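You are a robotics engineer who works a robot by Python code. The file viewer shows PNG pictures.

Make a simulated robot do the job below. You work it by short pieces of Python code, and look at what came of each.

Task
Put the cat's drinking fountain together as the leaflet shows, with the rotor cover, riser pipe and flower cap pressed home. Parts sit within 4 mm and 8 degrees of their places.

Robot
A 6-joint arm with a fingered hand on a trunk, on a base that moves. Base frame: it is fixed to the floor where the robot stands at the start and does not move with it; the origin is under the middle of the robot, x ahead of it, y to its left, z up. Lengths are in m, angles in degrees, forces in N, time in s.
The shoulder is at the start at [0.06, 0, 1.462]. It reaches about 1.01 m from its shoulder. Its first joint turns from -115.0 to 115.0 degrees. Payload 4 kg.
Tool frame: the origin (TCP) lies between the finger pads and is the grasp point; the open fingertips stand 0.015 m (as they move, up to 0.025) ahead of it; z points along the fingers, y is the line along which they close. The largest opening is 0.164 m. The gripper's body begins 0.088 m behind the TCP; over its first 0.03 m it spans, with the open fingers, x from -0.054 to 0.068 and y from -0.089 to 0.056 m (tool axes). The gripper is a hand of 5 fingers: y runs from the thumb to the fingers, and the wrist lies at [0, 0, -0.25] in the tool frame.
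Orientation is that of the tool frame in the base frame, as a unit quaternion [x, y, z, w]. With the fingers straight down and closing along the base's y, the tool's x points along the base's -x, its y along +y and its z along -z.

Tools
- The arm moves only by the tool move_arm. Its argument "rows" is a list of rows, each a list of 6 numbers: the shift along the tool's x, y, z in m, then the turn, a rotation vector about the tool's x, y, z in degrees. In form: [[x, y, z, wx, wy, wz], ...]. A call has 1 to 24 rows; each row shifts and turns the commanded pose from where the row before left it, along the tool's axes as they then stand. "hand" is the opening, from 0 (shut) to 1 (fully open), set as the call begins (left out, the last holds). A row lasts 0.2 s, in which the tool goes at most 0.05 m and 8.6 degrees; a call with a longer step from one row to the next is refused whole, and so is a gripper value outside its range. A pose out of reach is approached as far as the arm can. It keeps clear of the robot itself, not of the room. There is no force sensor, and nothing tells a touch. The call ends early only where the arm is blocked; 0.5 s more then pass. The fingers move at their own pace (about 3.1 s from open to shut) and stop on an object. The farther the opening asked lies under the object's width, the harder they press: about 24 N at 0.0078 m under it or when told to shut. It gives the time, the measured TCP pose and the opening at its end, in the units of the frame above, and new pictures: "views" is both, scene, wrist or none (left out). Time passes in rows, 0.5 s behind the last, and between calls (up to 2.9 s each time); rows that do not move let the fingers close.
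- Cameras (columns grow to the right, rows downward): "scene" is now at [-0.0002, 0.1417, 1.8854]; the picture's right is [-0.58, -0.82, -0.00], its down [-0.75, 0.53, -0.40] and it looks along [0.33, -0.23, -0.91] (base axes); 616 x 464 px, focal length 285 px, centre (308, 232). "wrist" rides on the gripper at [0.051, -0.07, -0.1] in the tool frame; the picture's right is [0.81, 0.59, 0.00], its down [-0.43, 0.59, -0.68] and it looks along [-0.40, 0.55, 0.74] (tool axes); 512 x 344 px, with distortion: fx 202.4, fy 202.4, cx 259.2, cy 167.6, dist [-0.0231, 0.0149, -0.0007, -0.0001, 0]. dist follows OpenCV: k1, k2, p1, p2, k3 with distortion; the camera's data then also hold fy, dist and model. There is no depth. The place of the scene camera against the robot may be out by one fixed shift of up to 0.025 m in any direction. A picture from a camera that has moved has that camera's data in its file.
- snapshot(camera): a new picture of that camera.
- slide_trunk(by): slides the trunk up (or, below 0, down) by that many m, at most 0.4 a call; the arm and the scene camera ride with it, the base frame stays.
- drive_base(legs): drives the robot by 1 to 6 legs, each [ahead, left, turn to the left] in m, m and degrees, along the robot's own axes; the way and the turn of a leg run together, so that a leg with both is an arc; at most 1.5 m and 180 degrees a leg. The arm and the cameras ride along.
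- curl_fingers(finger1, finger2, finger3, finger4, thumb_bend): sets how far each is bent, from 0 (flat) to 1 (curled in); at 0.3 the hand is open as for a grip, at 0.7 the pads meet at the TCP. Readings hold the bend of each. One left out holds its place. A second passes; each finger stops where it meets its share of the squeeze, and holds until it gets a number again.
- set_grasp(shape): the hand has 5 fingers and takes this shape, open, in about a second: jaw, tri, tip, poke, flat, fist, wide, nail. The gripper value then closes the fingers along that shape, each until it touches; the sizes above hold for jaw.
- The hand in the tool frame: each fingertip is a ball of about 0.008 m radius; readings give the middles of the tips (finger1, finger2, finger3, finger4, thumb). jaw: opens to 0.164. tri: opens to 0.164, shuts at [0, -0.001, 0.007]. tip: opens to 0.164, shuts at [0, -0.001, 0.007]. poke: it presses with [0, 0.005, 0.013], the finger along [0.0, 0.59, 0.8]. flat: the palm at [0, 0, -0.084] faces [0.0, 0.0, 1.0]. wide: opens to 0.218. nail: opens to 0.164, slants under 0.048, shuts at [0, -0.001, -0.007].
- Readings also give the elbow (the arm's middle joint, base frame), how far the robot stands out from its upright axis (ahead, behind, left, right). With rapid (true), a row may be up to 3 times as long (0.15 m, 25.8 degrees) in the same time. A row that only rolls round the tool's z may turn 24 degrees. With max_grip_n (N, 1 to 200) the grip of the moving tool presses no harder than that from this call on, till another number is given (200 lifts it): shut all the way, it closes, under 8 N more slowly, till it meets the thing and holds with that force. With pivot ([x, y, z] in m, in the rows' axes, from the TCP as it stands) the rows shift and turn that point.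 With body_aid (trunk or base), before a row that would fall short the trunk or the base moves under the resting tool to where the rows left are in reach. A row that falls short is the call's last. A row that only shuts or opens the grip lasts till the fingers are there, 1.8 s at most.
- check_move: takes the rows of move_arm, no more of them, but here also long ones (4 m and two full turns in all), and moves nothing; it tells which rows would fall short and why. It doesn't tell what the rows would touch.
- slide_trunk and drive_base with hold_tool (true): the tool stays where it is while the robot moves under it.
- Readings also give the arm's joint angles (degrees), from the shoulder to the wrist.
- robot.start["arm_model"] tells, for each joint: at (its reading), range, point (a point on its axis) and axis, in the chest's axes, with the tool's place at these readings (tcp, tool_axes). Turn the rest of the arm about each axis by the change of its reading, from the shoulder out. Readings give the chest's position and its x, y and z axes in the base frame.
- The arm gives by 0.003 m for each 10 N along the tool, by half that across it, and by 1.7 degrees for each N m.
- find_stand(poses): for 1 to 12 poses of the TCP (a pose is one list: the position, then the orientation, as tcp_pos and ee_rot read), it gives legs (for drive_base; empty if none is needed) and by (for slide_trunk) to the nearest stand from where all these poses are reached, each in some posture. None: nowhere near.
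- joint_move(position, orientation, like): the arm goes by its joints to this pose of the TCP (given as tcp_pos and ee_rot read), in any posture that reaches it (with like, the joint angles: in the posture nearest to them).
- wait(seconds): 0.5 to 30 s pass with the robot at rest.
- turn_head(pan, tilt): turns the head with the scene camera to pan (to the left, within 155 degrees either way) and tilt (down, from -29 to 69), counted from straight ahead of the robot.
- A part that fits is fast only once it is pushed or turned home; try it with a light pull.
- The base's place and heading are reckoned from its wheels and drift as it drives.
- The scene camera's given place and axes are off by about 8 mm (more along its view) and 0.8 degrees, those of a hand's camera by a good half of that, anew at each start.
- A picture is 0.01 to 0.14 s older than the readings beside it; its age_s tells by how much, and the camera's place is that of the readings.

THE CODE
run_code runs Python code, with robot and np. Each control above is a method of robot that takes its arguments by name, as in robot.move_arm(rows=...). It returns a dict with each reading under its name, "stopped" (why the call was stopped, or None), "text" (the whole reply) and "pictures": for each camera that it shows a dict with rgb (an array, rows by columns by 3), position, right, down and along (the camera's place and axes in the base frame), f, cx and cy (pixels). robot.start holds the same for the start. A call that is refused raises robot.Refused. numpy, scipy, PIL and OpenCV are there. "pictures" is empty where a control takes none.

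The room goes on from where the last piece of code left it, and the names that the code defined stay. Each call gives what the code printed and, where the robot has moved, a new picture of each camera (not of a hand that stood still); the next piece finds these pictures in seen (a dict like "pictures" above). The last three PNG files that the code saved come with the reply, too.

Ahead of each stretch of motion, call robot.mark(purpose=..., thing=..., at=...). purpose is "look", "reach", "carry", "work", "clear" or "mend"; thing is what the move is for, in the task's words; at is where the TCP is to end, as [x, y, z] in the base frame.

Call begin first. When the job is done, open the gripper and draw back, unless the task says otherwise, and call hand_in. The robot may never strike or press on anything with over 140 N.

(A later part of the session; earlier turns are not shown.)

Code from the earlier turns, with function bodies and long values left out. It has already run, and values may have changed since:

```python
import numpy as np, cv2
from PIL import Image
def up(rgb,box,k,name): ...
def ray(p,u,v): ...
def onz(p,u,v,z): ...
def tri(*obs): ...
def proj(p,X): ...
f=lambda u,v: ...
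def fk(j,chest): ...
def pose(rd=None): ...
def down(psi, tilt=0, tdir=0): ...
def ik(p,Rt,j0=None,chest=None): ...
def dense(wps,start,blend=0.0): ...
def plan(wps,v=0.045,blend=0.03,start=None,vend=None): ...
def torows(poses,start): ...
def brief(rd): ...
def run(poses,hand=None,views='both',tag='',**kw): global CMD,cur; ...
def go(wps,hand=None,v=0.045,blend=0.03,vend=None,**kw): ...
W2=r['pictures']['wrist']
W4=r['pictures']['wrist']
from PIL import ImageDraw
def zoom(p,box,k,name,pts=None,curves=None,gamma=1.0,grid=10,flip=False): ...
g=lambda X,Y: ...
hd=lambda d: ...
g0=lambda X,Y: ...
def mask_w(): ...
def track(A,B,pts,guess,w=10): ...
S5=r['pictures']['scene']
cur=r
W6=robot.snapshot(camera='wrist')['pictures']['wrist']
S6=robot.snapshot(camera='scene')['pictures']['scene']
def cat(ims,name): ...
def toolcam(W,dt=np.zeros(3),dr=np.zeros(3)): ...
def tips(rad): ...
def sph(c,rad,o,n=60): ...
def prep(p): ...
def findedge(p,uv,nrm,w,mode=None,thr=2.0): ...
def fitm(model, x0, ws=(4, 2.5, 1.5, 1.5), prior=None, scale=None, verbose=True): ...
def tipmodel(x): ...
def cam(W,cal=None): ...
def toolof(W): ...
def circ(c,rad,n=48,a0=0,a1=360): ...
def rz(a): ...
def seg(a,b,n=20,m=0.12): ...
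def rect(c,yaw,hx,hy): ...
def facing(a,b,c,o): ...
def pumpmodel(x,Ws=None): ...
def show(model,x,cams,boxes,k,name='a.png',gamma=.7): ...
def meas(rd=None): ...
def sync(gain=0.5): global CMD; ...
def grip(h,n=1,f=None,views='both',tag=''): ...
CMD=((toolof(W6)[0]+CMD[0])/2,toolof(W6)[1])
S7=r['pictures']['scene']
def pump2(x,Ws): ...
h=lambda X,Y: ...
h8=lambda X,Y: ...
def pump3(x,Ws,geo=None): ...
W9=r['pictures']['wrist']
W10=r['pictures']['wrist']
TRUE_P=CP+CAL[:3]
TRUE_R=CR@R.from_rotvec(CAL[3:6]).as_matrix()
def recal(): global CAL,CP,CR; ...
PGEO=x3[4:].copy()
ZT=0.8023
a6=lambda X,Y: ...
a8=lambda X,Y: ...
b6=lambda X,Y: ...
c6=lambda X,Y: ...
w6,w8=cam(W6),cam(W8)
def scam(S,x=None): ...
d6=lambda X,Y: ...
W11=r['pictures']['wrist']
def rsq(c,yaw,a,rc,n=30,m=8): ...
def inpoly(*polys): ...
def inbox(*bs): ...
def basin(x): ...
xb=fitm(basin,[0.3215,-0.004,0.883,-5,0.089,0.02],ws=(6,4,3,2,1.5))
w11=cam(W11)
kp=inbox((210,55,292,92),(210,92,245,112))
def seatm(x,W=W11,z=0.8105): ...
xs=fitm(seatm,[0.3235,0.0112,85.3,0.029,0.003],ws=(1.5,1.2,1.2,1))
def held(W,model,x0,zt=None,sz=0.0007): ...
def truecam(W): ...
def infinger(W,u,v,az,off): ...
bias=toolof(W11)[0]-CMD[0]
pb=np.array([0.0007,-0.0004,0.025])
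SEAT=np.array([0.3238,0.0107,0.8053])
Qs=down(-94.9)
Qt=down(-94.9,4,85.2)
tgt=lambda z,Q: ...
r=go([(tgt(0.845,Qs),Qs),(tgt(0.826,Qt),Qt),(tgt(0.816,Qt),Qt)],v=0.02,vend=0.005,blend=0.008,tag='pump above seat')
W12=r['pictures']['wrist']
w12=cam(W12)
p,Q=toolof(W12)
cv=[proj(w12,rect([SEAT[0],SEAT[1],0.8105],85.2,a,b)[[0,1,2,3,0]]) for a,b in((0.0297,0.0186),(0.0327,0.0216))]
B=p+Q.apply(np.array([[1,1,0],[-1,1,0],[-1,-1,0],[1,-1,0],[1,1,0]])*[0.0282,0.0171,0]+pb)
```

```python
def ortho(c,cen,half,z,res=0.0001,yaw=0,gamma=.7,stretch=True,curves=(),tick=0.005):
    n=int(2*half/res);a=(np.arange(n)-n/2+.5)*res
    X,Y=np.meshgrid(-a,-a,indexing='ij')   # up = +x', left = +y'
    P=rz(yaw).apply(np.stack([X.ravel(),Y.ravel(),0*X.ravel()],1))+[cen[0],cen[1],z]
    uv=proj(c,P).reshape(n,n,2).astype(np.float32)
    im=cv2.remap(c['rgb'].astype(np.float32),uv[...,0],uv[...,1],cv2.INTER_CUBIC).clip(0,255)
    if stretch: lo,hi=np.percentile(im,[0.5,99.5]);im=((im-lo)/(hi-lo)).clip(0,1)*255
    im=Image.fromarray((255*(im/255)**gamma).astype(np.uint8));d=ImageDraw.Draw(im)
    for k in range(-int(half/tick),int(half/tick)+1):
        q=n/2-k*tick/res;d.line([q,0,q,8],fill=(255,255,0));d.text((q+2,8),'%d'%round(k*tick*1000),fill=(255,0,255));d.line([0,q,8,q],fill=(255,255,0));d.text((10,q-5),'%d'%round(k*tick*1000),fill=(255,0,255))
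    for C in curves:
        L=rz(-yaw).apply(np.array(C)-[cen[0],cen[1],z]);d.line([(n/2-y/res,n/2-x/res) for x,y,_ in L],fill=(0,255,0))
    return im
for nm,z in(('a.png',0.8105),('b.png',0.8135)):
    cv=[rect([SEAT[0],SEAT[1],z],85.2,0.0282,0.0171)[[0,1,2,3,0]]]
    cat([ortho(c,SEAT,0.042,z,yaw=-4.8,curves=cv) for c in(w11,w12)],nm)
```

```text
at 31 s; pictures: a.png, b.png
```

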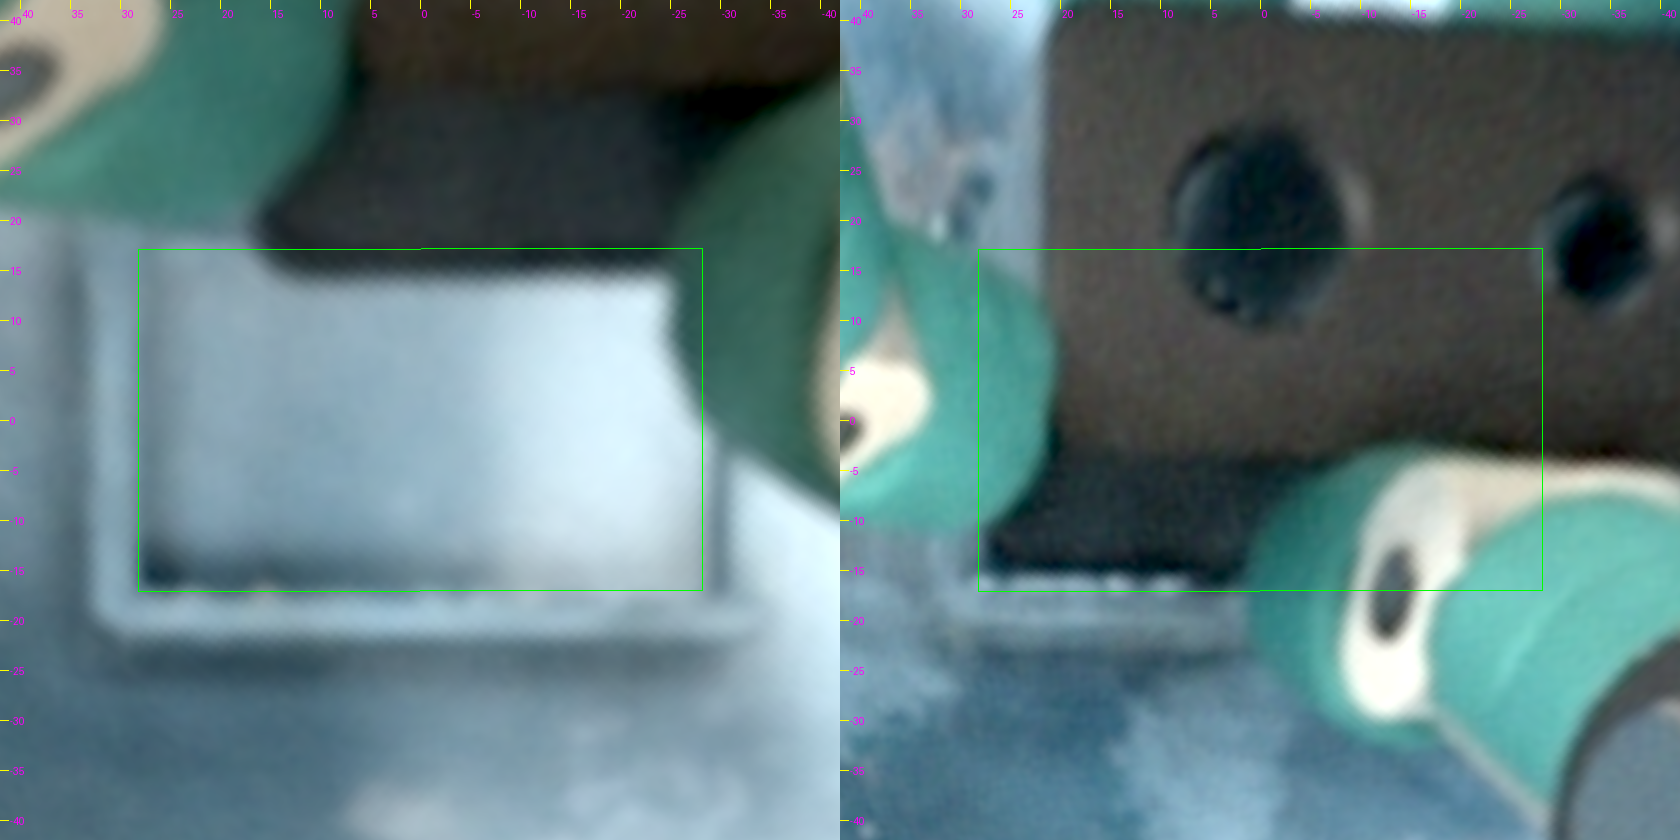

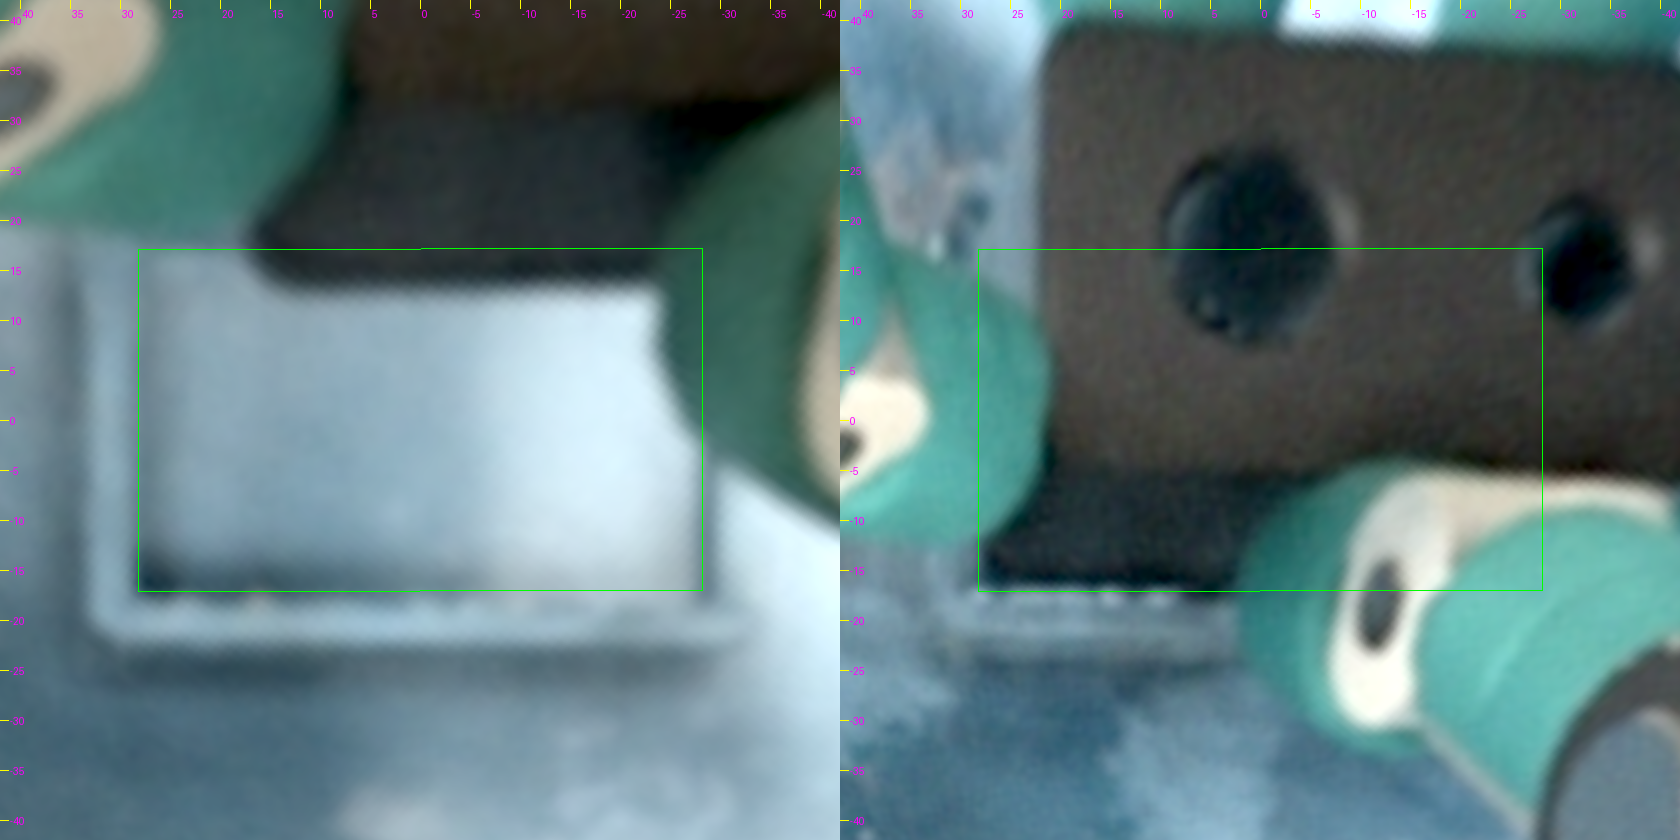

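```python
r=go([(CMD[0]+[0.0005,-0.0007,-0.003],Qt),(CMD[0]+[0.0005,-0.0007,-0.0095],Qt)],v=0.005,vend=0.003,blend=0.002,views='wrist',tag='pump set')
W13=r['pictures']['wrist'];print(r['fingertips'])
cat([ortho(cam(W13),SEAT,0.042,0.8105,yaw=-4.8,curves=[rect([SEAT[0],SEAT[1],0.8105],85.2,0.0282,0.0171)[[0,1,2,3,0]]]),zoom(W13,(190,70,330,200),6,None,gamma=.6)],'a.png')
```

```text
t 32.0 tcp [0.3246 0.0078 0.8342] err mm [0.7 1.2 2.8] rot err [ 0.1  0.2 -0.1] w 0.0422 j [-17.1, 51.3, 0.0, 137.9, -19.4, -11.3, 41.3] chest z 1.2993 stopped None
[[0.0351, -0.0111, 0.0056], [0.0166, 0.0225, 0.0065], [-0.0163, 0.0214, 0.0042], [-0.0329, -0.011, 0.0059], [-0.0006, -0.0233, 0.006]]
at 32 s; pictures: scene, wrist, a.png
```

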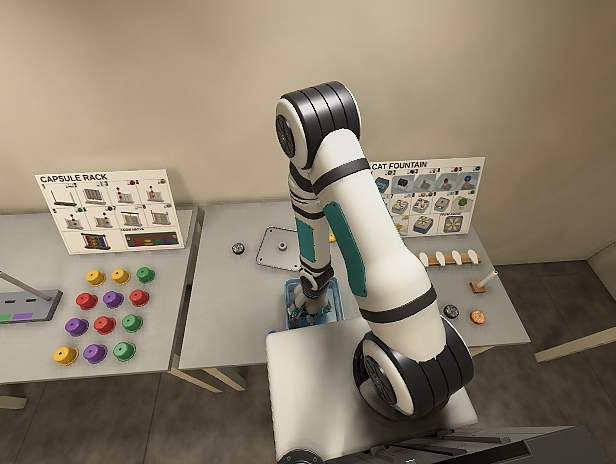

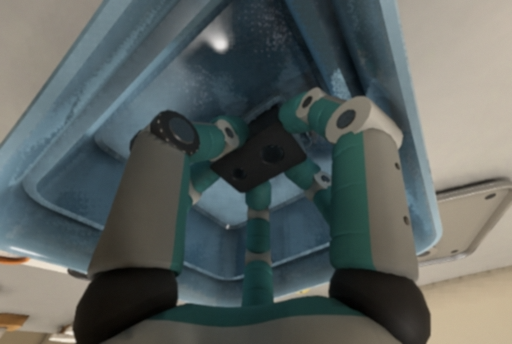

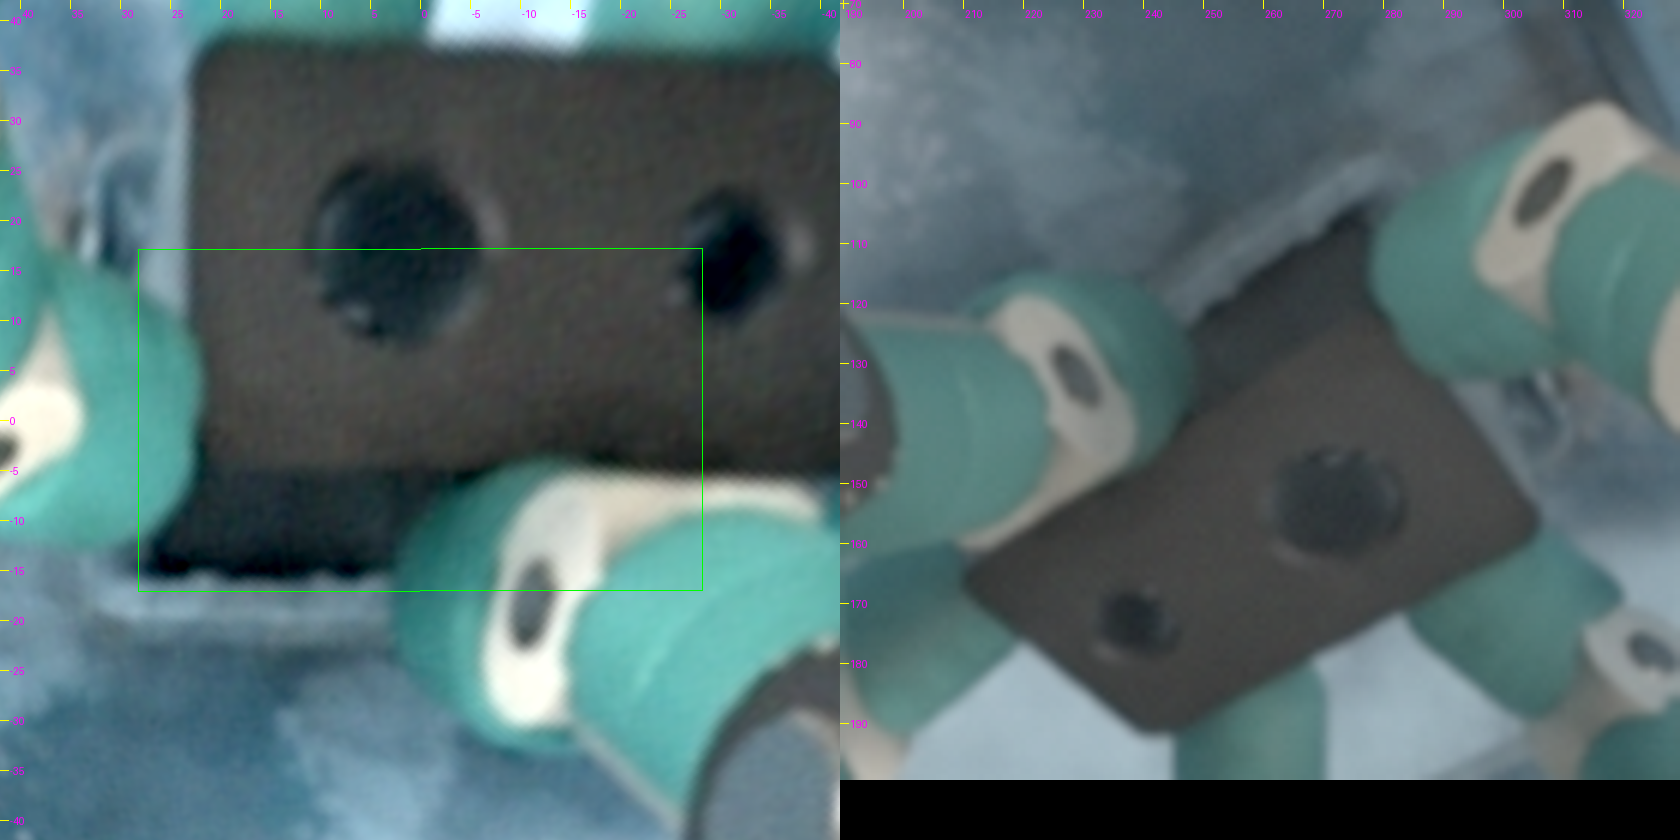

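```python
robot.mark(purpose="clear",thing="pump body",at=[0.324,0.006,0.905])
r=grip(0.39,views='none')
r=go([(CMD[0]+[0,0,0.035],Qt),([0.324,0.006,0.905],down(-95))],v=0.03,blend=0.01,tag='pump placed')
W14=r['pictures']['wrist']
xq=fitm(lambda x:pump3(x,(W14,),PGEO),[SEAT[0],SEAT[1],0.831,85.2])
cat([ortho(cam(W14),SEAT,0.042,0.8105,yaw=-4.8,curves=[rect([SEAT[0],SEAT[1],0.8105],85.2,0.0282,0.0171)[[0,1,2,3,0]]]),zoom(W14,(200,50,320,160),7,None,gamma=.6,curves=[proj(c,P) for c,P,_,k in pump3(xq,(W14,),PGEO) if k is None or k[0]])],'a.png')
```

```text
t 33.7 tcp [0.3215 0.0034 0.8305] err mm [-2.4 -3.2 -0.9] rot err [ 0.9  0.1 -0.3] w 0.0685 j [-16.0, 52.1, 0.0, 138.0, -21.9, -12.4, 42.6] chest z 1.2987 stopped None
bend [0.51, 0.54, 0.54, 0.52, 0.54] tips r [47.  41.  41.7 44.2 39.9] z [6.3 7.1 6.8 6.1 6.1]
t 35.2 tcp [0.3234 0.0054 0.9034] err mm [-0.6 -0.6 -1.6] rot err [ 0.3 -0.2 -0. ] w 0.0663 j [-20.0, 36.7, 0.0, 143.7, -22.3, -0.6, 47.3] chest z 1.2992 stopped None
fit [ 0.3224  0.0141  0.8379 85.2671] n 173 med res px 0.34
at 35 s; pictures: scene, wrist, a.png
```

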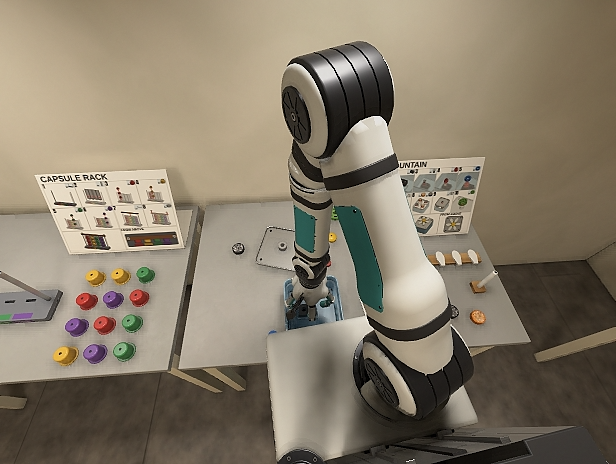

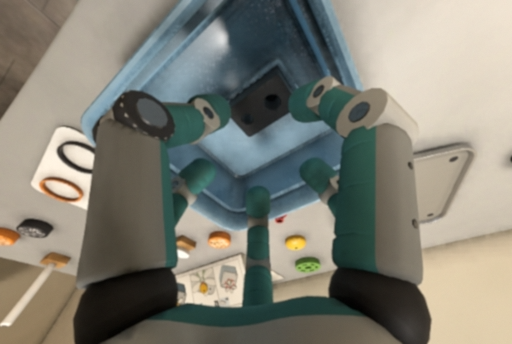

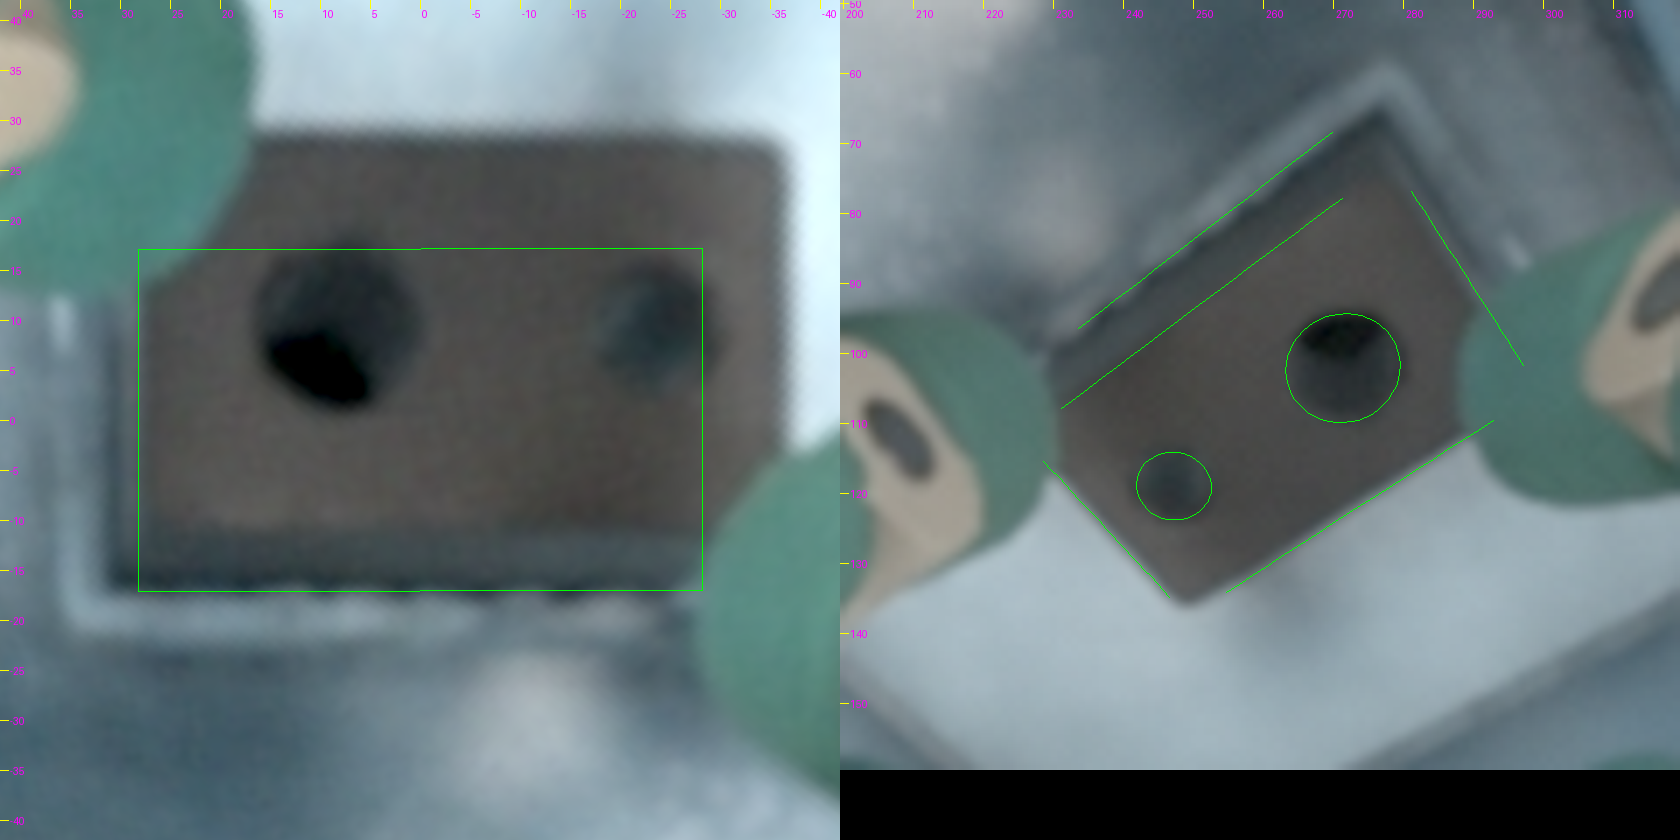

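```python
w14=cam(W14)
def basin2(x,Ws,keeps,z=0.8823):
    P=rsq([x[0],x[1],z],x[2],xb[4],xb[5]);return [(cam(W),P,None,k) for W,k in zip(Ws,keeps)]
k14=inbox((70,3,200,140),(305,3,362,88),(195,200,244,230),(273,190,325,222))
xb2=fitm(lambda x:basin2(x,(W14,),(k14,)),[0.3228,-0.002,-4.7],ws=(4,3,2,1.5))
print(fitm(lambda x:basin2(x[:3],(W14,),(k14,),x[3]),[*xb2,0.8823]))
for z in(0.829,0.831,0.833): fitm(lambda x:pump3([x[0],x[1],z,x[2]],(W14,),PGEO),[0.3245,0.013,85.2])
ims=[ortho(w14,[0.3245,0.0135],0.042,0.831,yaw=-4.8,curves=[rect([0.3245,0.0135,0.831],85.2,0.0282,0.0171)[[0,1,2,3,0]]])]
ims.append(zoom(W14,(60,0,380,240),3,None,curves=[proj(w14,rsq([xb2[0],xb2[1],0.8823],xb2[2],xb[4],xb[5]))],grid=20));cat(ims,'a.png')
print('rotor',tri((cam(W2),465,42),(cam(W4),348,41.5)))
def rotor(x,Ws):
    cx,cy,zt,rb,zb,rm=x;out=[]
    for W in Ws:
        c=cam(W);a=hd(c['position']-[cx,cy,0])
        out+=[(c,circ([cx,cy,ZT],rm,20,a-70,a+70),None,None),(c,circ([cx,cy,zb],rb,20,a-60,a+60),None,None)]
    return out
cv=lambda W:[proj(cam(W),circ([0.5895,-0.2295,z],rr)) for z,rr in((0.8023,0.0065),(0.817,0.009),(0.829,0.009))]
cat([zoom(W2,(435,10,495,65),12,None,curves=cv(W2)),zoom(W4,(320,10,380,65),12,None,curves=cv(W4))],'b.png')
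```

```text
fit [ 0.3217 -0.0023 -5.2718] n 69 med res px 0.31
fit [ 0.3218 -0.0025 -5.1654  0.8838] n 66 med res px 0.17
[ 0.3218 -0.0025 -5.1654  0.8838]
fit [ 0.3256  0.0122 86.33  ] n 164 med res px 0.52
fit [ 0.3249  0.0125 86.2354] n 168 med res px 0.5
fit [ 0.3242  0.0128 85.9013] n 171 med res px 0.48
rotor (array([ 0.5878, -0.227 ,  0.8293]), [0.0001, 0.0001])
at 35 s; pictures: a.png, b.png
```

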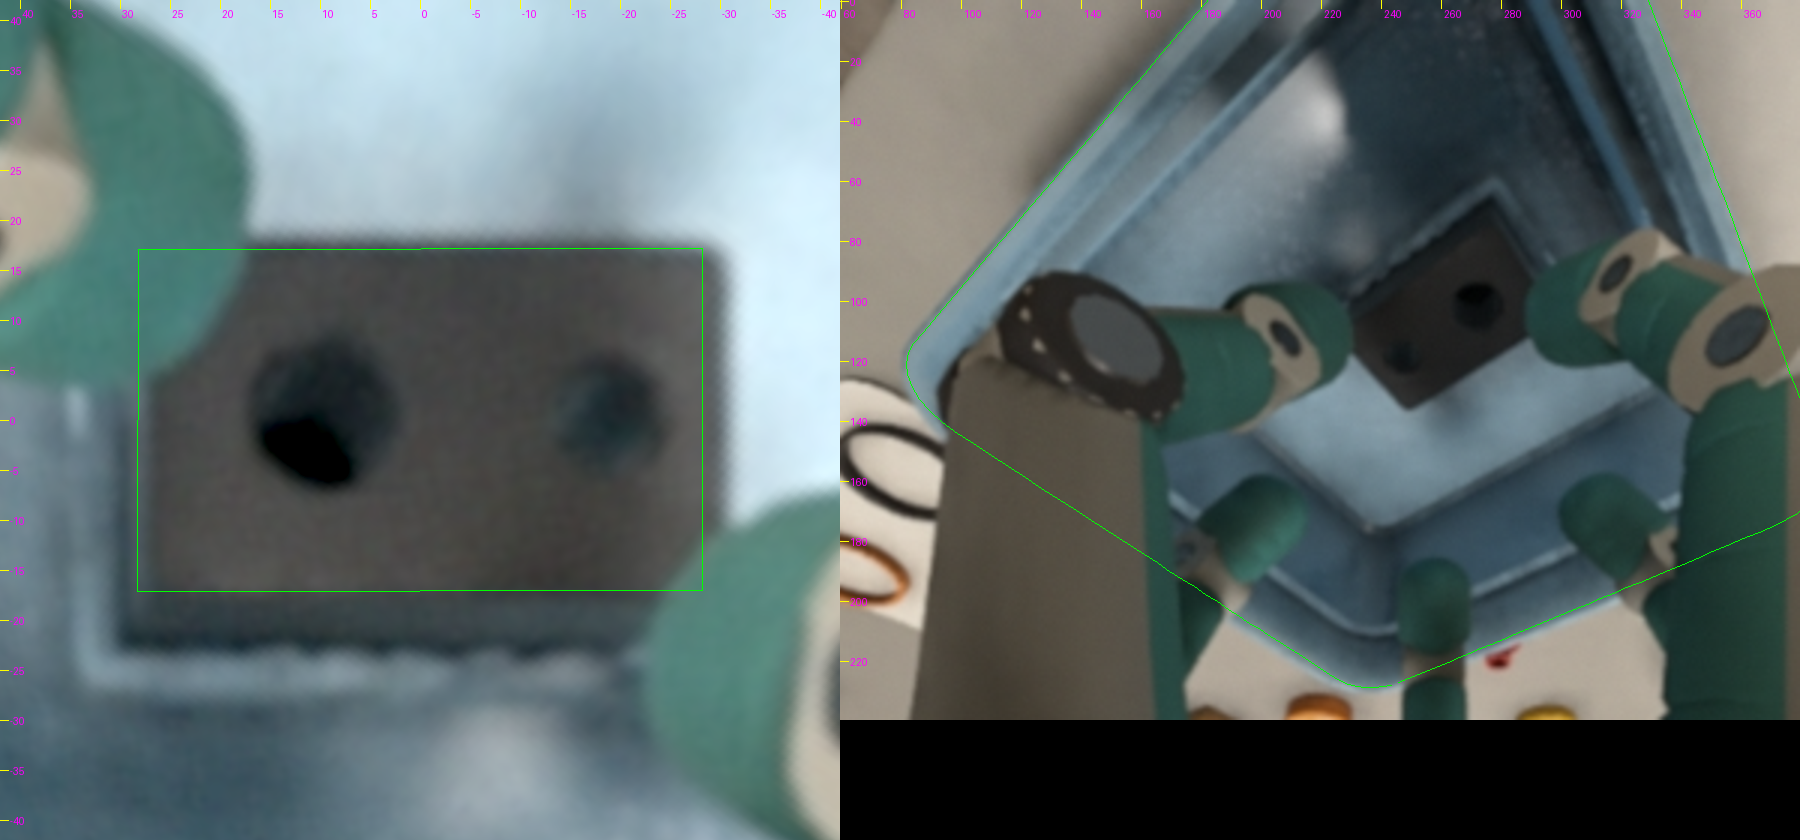

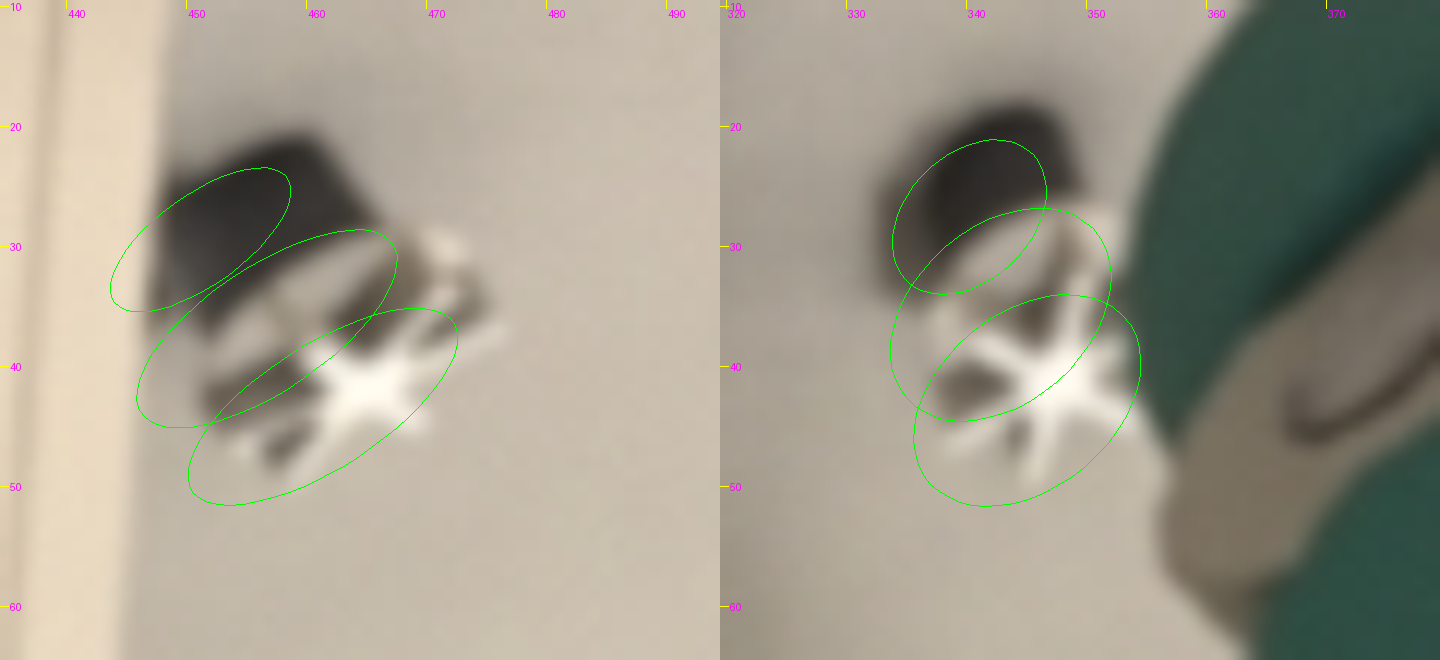

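```python
w4=cam(W4)
cat([zoom(W4,(295,0,335,30),10,None),zoom(W4,(295,280,335,315),10,None),zoom(S6,(350,150,390,250),8,None),zoom(W6,(0,180,60,240),6,None)],'a.png')
bl=onz(w4,317,4.5,ZT+0.002);tl=tri((w4,314.5,299.5),(scam(S5),386.3,176));print(bl,tl)
print('back foot',onz(w6,32,224.5,ZT+0.002),onz(scam(S6),355.5,200.5,ZT), 'front foot',onz(scam(S6),364,239,ZT))
print('rotor scene',onz(scam(r['pictures']['scene']),355,234,0.82),onz(scam(S7),355,234,0.82))
print(toolof(W13)[0],toolof(W10)[0],toolof(W9)[0])
```

```text
[ 0.5636 -0.2575  0.8043] (array([ 0.7168, -0.2673,  1.0612]), [0.0064, 0.0064])
back foot [ 0.739  -0.2598  0.8043] [ 0.7567 -0.274   0.8023] front foot [ 0.5637 -0.2532  0.8023]
rotor scene [ 0.5814 -0.2199  0.82  ] [ 0.5817 -0.219   0.82  ]
[0.3246 0.0084 0.8347] [0.4411 0.2684 0.8263] [0.441  0.2684 0.8262]
at 35 s; pictures: a.png
```

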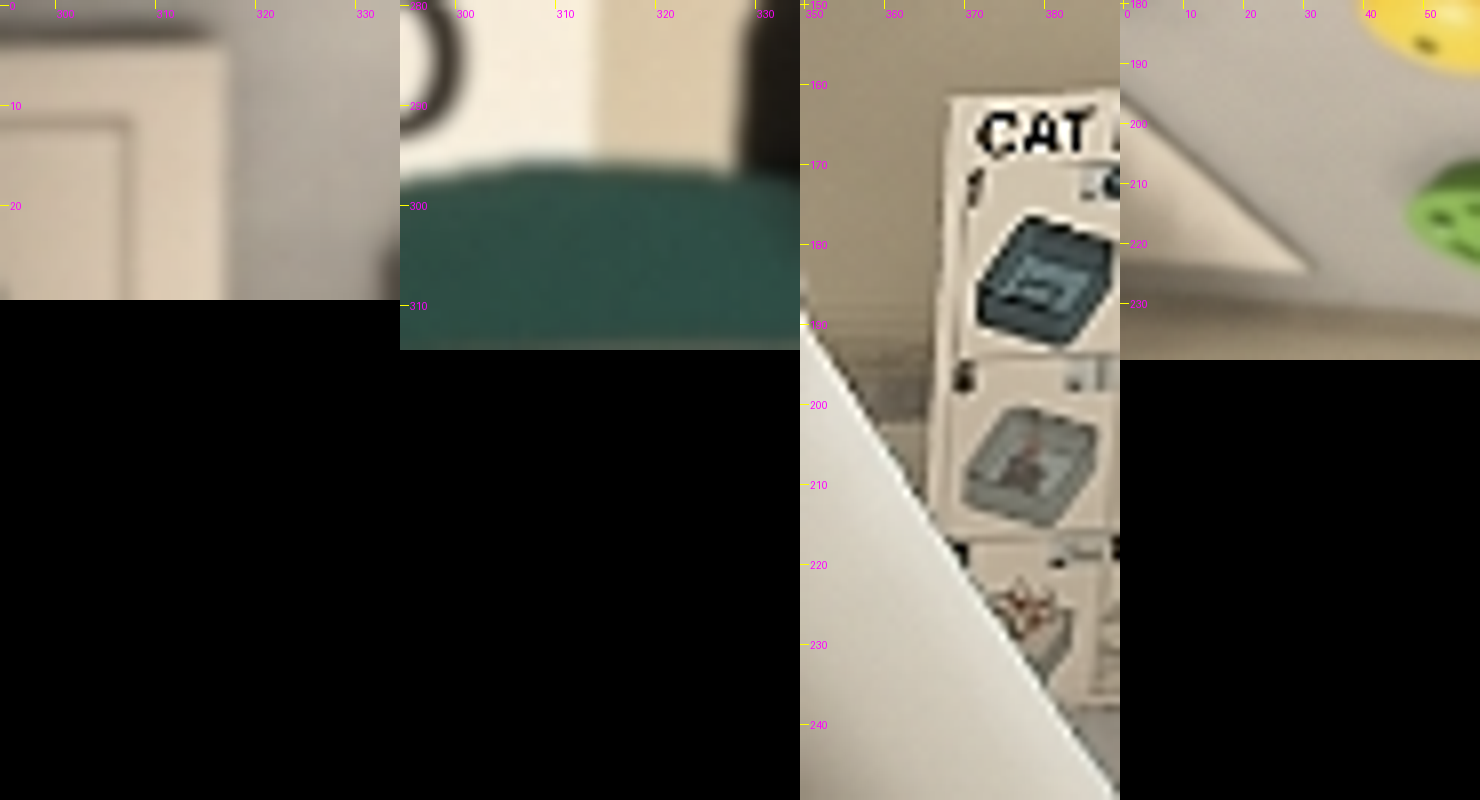

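```python
AZ=np.array([-18,54,126,198,270.])
def fingerpts(rt,az):
    rr=[8,16,24,35.6,52.8,90,119]
    f=lambda v:np.interp(rt*1000,rr,v)/1000
    J=np.array([[0.041,-0.097],[f([47,52,57,62.7,70.2,73.5,84]),f([-40,-41,-42.5,-44,-48.3,-49.9,-60])],[f([25,33,41,52.3,65.3,85.1,106]),f([-11,-11,-11,-11,-14.1,-17.9,-33])],[rt,0.007 if rt<0.1 else -0.012]])
    rad=[0.011,0.0105,0.009,0.008];P=[];Rr=[]
    for i in range(3):
        t=np.linspace(0,1,9)[:,None];P.append(J[i]*(1-t)+J[i+1]*t);Rr.append(rad[i]*(1-t[:,0])+rad[i+1]*t[:,0])
    P=np.vstack(P);a=np.radians(az)
    return np.stack([P[:,0]*np.cos(a),P[:,0]*np.sin(a),P[:,1]],1),np.concatenate(Rr)
def handpts(rs):
    rs=np.broadcast_to(rs,5);L=[fingerpts(x,a) for x,a in zip(rs,AZ)]
    P=[l[0] for l in L];Rr=[l[1] for l in L]
    for z in(-0.10,-0.12):
        P.append(np.stack([0.041*np.cos(np.radians(AZ)),0.041*np.sin(np.radians(AZ)),np.full(5,z)],1));Rr.append(np.full(5,0.015))
    P.append(np.array([[0,0,-0.125],[0,0,-0.16],[0,0,-0.2],[0,0,-0.25],[0.051,-0.07,-0.108],[0.035,-0.048,-0.125]]));Rr.append(np.array([0.042,0.042,0.045,0.05,0.02,0.015]))
    return np.vstack(P),np.concatenate(Rr)
LB0=np.array([0.5636,-0.2575,0.8043]);LT0=np.array([0.717,-0.268,1.061])
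def dleaf(P):
    u=(LT0-LB0);Lu=np.linalg.norm(u);u=u/Lu;w=np.array([-0.07,-0.998,0]);w-=u*(w@u);w/=np.linalg.norm(w)
    d=P-LB0;a=np.clip(d@u,0,Lu);b=np.clip(d@w,0,0.42);return np.linalg.norm(d-a[:,None]*u-b[:,None]*w,axis=1)-0.0015
ROT=np.array([0.588,-0.227,0.8235])
def clr(Q,rs,c=ROT,lift=(0,)):
    P,Rr=handpts(rs);X=c+Q.apply(P-[0,0,0.007]);return min((dleaf(X+np.array(l))-Rr).min() for l in lift)
for nm,rs in(('all',0.021),('one open',[0.09,0.021,0.021,0.021,0.021]),('one wide',[0.119,0.021,0.021,0.021,0.021])):
  for tilt in(0,5,10,15,20):
    best=max((clr(down(psi,tilt,td),rs),psi,td) for psi in range(-180,180,4) for td in(range(-150,31,30) if tilt else[0]))
    print(nm,tilt,np.round(best[0]*1000,1),best[1:])
```

```text
all 0 -6.1 (124, 0)
all 5 -2.8 (120, -120)
all 10 0.3 (116, -120)
all 15 3.1 (112, -120)
all 20 5.7 (108, -120)
one open 0 -3.4 (56, 0)
one open 5 1.2 (56, -90)
one open 10 5.5 (52, -90)
one open 15 10.4 (52, -90)
one open 20 14.6 (52, -90)
one wide 0 -3.4 (56, 0)
one wide 5 2.3 (56, -90)
one wide 10 8.4 (60, -60)
one wide 15 14.2 (64, -60)
one wide 20 18.0 (64, -60)
at 35 s; pictures: none, as the robot has not moved
```

```python
WELL=np.array([0.3255,0.0237,0.8335])
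rs=[0.036,0.021,0.021,0.09,0.021]
lifts=[(0,0,0),(0,0,0.015),(0,0.007,0.03),(0,0.02,0.06)]
res=sorted([(round(clr(down(psi,10,td),rs,lift=lifts)*1000,1),psi,td) for psi in range(-104,-70,2) for td in range(-120,-40,10)])[::-1];print(res[:5])
_,psi,td=res[0];Qr=down(psi,10,td)
bend=lambda rt:float(0.3+0.4*(0.09-rt)/0.082)
def curl(**k):
    global cur
    cur=robot.curl_fingers(**k);print('t',cur['time'],'bend',cur['bend'],'tips r',np.round(np.linalg.norm(np.array(cur['fingertips'])[:,:2],axis=1)*1000,1),'z',np.round(np.array(cur['fingertips'])[:,2]*1000,1));return cur
hov=ROT+[0,0.02,0.065]-Qr.apply([0,0,0.007])
robot.mark(purpose="reach",thing="rotor",at=[float(x) for x in ROT+[0,0,0.007]])
sync(0.4)
curl(finger1=bend(0.036),finger2=bend(0.021),finger3=bend(0.021),finger4=0.3,thumb_bend=bend(0.021))
r=go([([0.335,0.0,0.945],down(-95)),([0.50,-0.13,0.945],Qr),(hov,Qr)],blend=0.04,tag='rotor hover')
W15=r['pictures']['wrist'];print(r['bend'],r['fingertips'])
w15=cam(W15)
zoom(W15,(140,30,380,240),5,'a.png',curves=[proj(w15,circ([0.588,-0.227,z],rr)) for z,rr in((0.8023,0.0065),(0.829,0.009))]+[proj(w15,seg(LB0,LT0,30,0))])
```

```text
[(np.float64(5.7), -90, -120), (np.float64(5.5), -90, -110), (np.float64(5.2), -88, -90), (np.float64(5.2), -88, -100), (np.float64(5.0), -88, -110)]
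t 36.5 bend [0.56, 0.61, 0.62, 0.39, 0.63] tips r [36.6 26.  24.4 71.7 21.5] z [7.2 7.9 7.1 7.8 8. ]
t 39.6 tcp [ 0.5891 -0.2063  0.8956] err mm [ 0.5 -0.4  0.2] rot err [ 0.1  0.  -0.1] w 0.0215 j [8.0, 55.1, 0.0, 93.9, -15.9, 35.7, 5.4] chest z 1.2983 stopped None
[0.56, 0.63, 0.63, 0.3, 0.63] [[0.0347, -0.0116, 0.0072], [0.0124, 0.0177, 0.0068], [-0.0128, 0.0184, 0.0065], [-0.0849, -0.028, 0.0064], [0.0009, -0.0215, 0.008]]
at 40 s; pictures: scene, wrist, a.png
```

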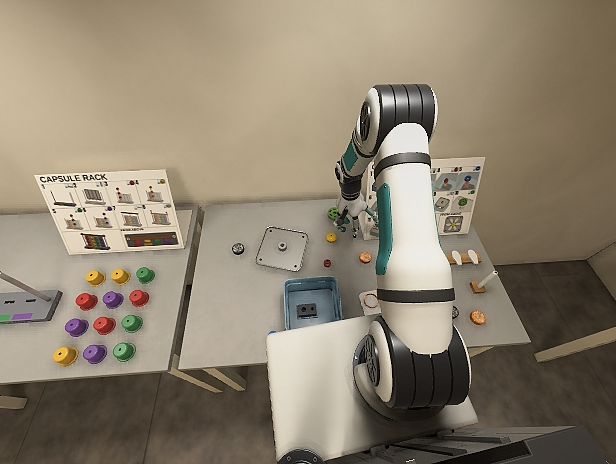

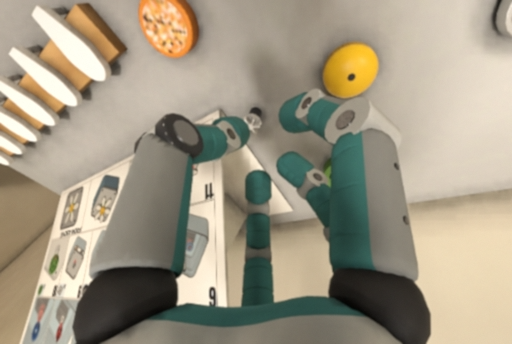

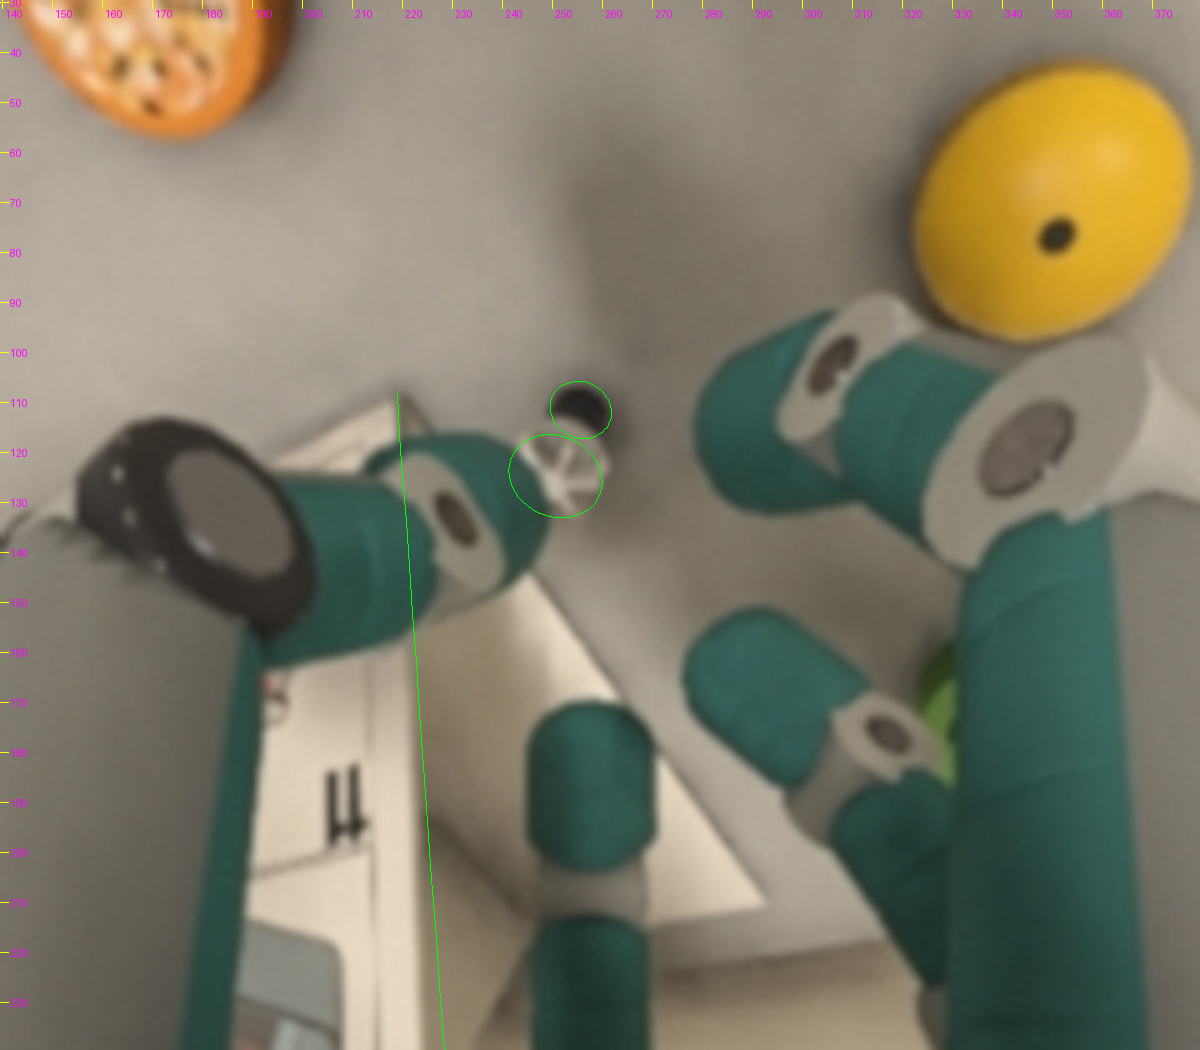

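```python
def rot2(x,Ws,sh):
    cx,cy,rm,ri,zi=x[:5];out=[]
    for W,k in zip(Ws,sh):
        c=cam(W);C=np.array([cx,cy,0])+(np.r_[x[5:7],0] if k else 0);a=hd(c['position']-C)
        out+=[(c,circ(C+[0,0,ZT],rm,20,a-75,a+75),None,None)]
    return out
for z in(0.827,0.829,0.831): print(onz(w15,251,125.3,z))
cat([zoom(W15,(232,98,272,142),16,None,gamma=.8),ortho(w15,[0.588,-0.227],0.02,0.829,res=0.00006),ortho(w4,[0.5878,-0.227],0.02,0.829,res=0.00006)],'a.png')
zoom(W15,(0,0,140,175),7,'b.png')
```

```text
[ 0.5892 -0.2279  0.827 ]
[ 0.5884 -0.2268  0.829 ]
[ 0.5877 -0.2257  0.831 ]
at 40 s; pictures: a.png, b.png
```

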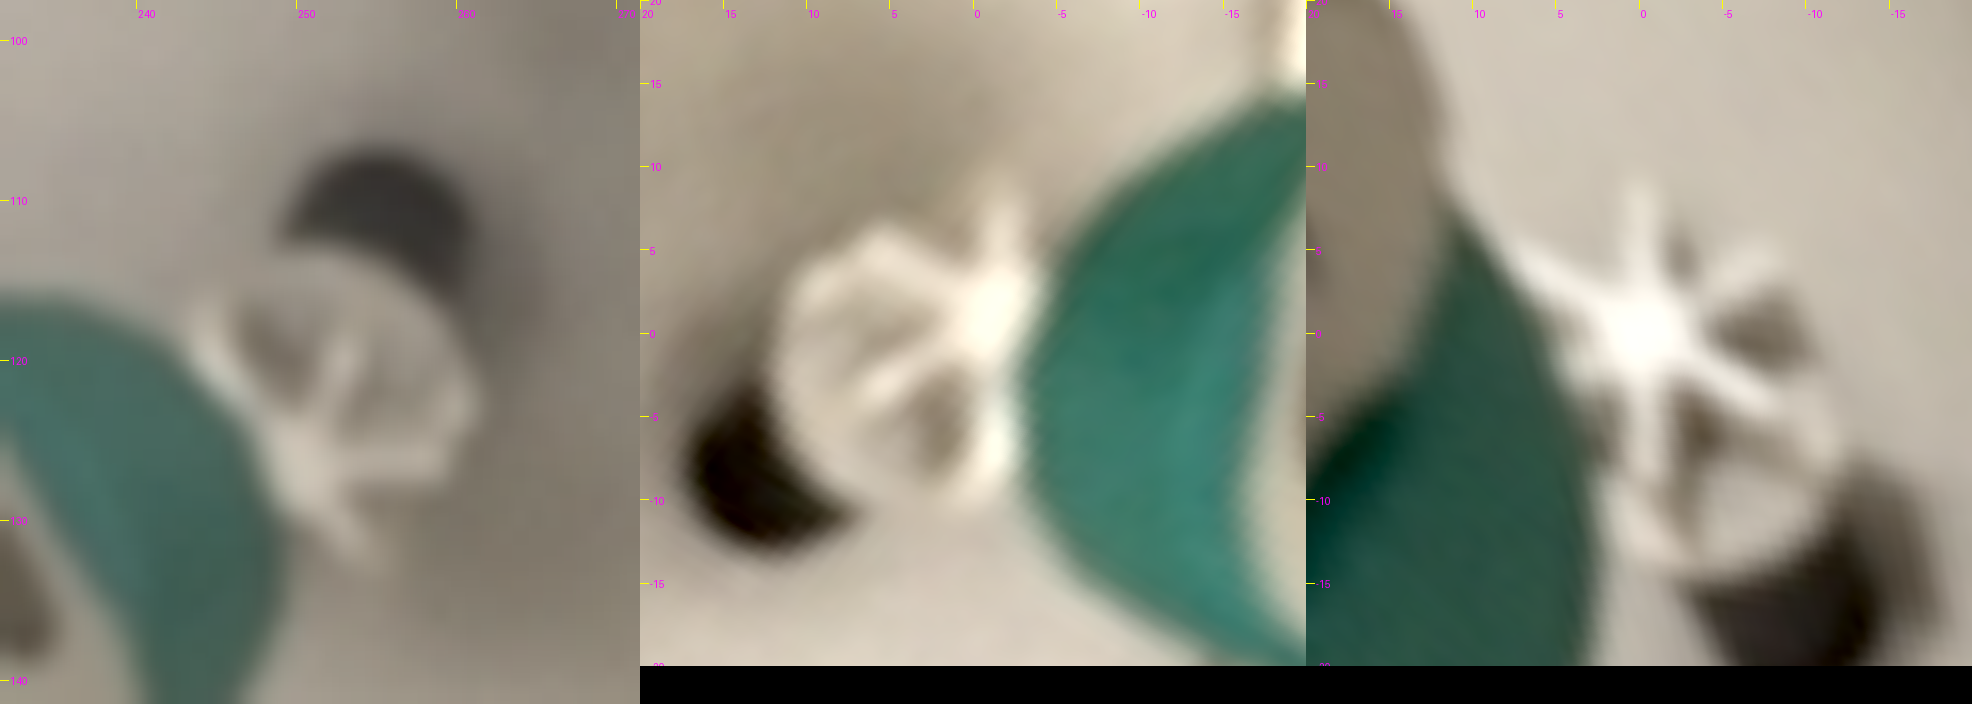

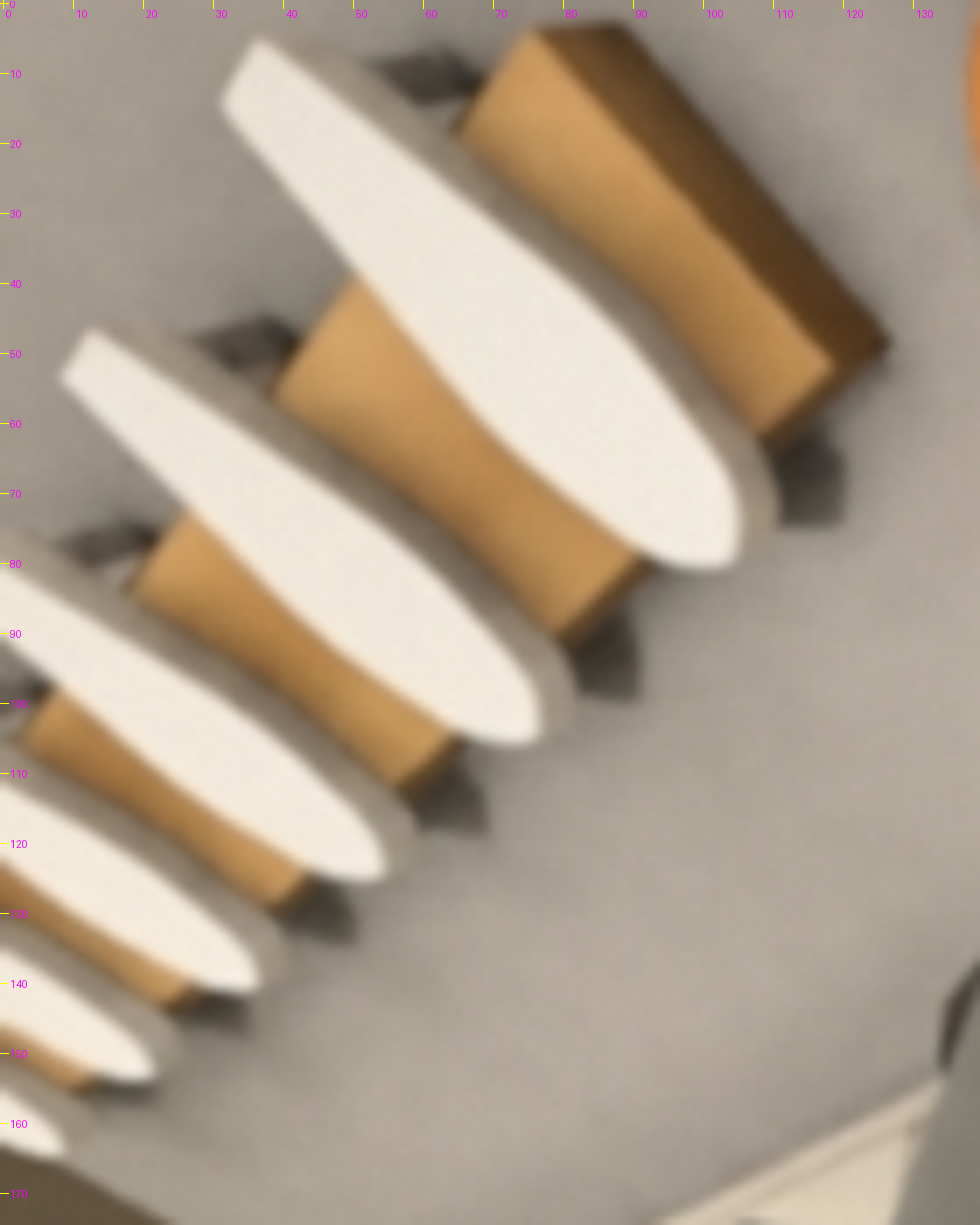

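```python
xr=fitm(lambda x:[(w15,circ([x[0],x[1],ZT],x[2],20,hd(w15['position']-[0.588,-0.227,0])-80,hd(w15['position']-[0.588,-0.227,0])+80),None,None)],[0.5885,-0.2275,0.006],ws=(2,1.5))
bias=toolof(W15)[0]-CMD[0];print(bias)
RC=np.array([0.5890,-0.2278,0.8245]);tg=RC-Qr.apply([0,0,0.007])-bias*0.6
r=go([(tg+[0,0.005,0.028],Qr),(tg+[0,0,0.014],Qr),(tg,Qr)],v=0.022,vend=0.006,blend=0.006,tag='rotor down')
W16=r['pictures']['wrist'];w16=cam(W16);p,Q=toolof(W16)
print(p+Q.apply([0,0,0.007]))
cat([zoom(W16,(215,105,305,195),9,None,gamma=.7,curves=[proj(w16,circ([RC[0],RC[1],z],rr)) for z,rr in((ZT,0.006),(0.829,0.009))]),ortho(w16,RC,0.02,0.829,res=0.00005)],'a.png')
```

```text
fit [ 0.5884 -0.2275  0.006 ] n 20 med res px 0.04
[ 0.0002  0.0008 -0.0003]
t 41.1 tcp [ 0.5883 -0.227   0.8303] err mm [-1.2  0.2 -1.3] rot err [ 0.1  0.  -0.1] w 0.0215 j [10.1, 64.2, 0.0, 88.1, -17.7, 32.3, 5.3] chest z 1.2983 stopped None
[ 0.5886 -0.2276  0.824 ]
at 41 s; pictures: scene, wrist, a.png
```

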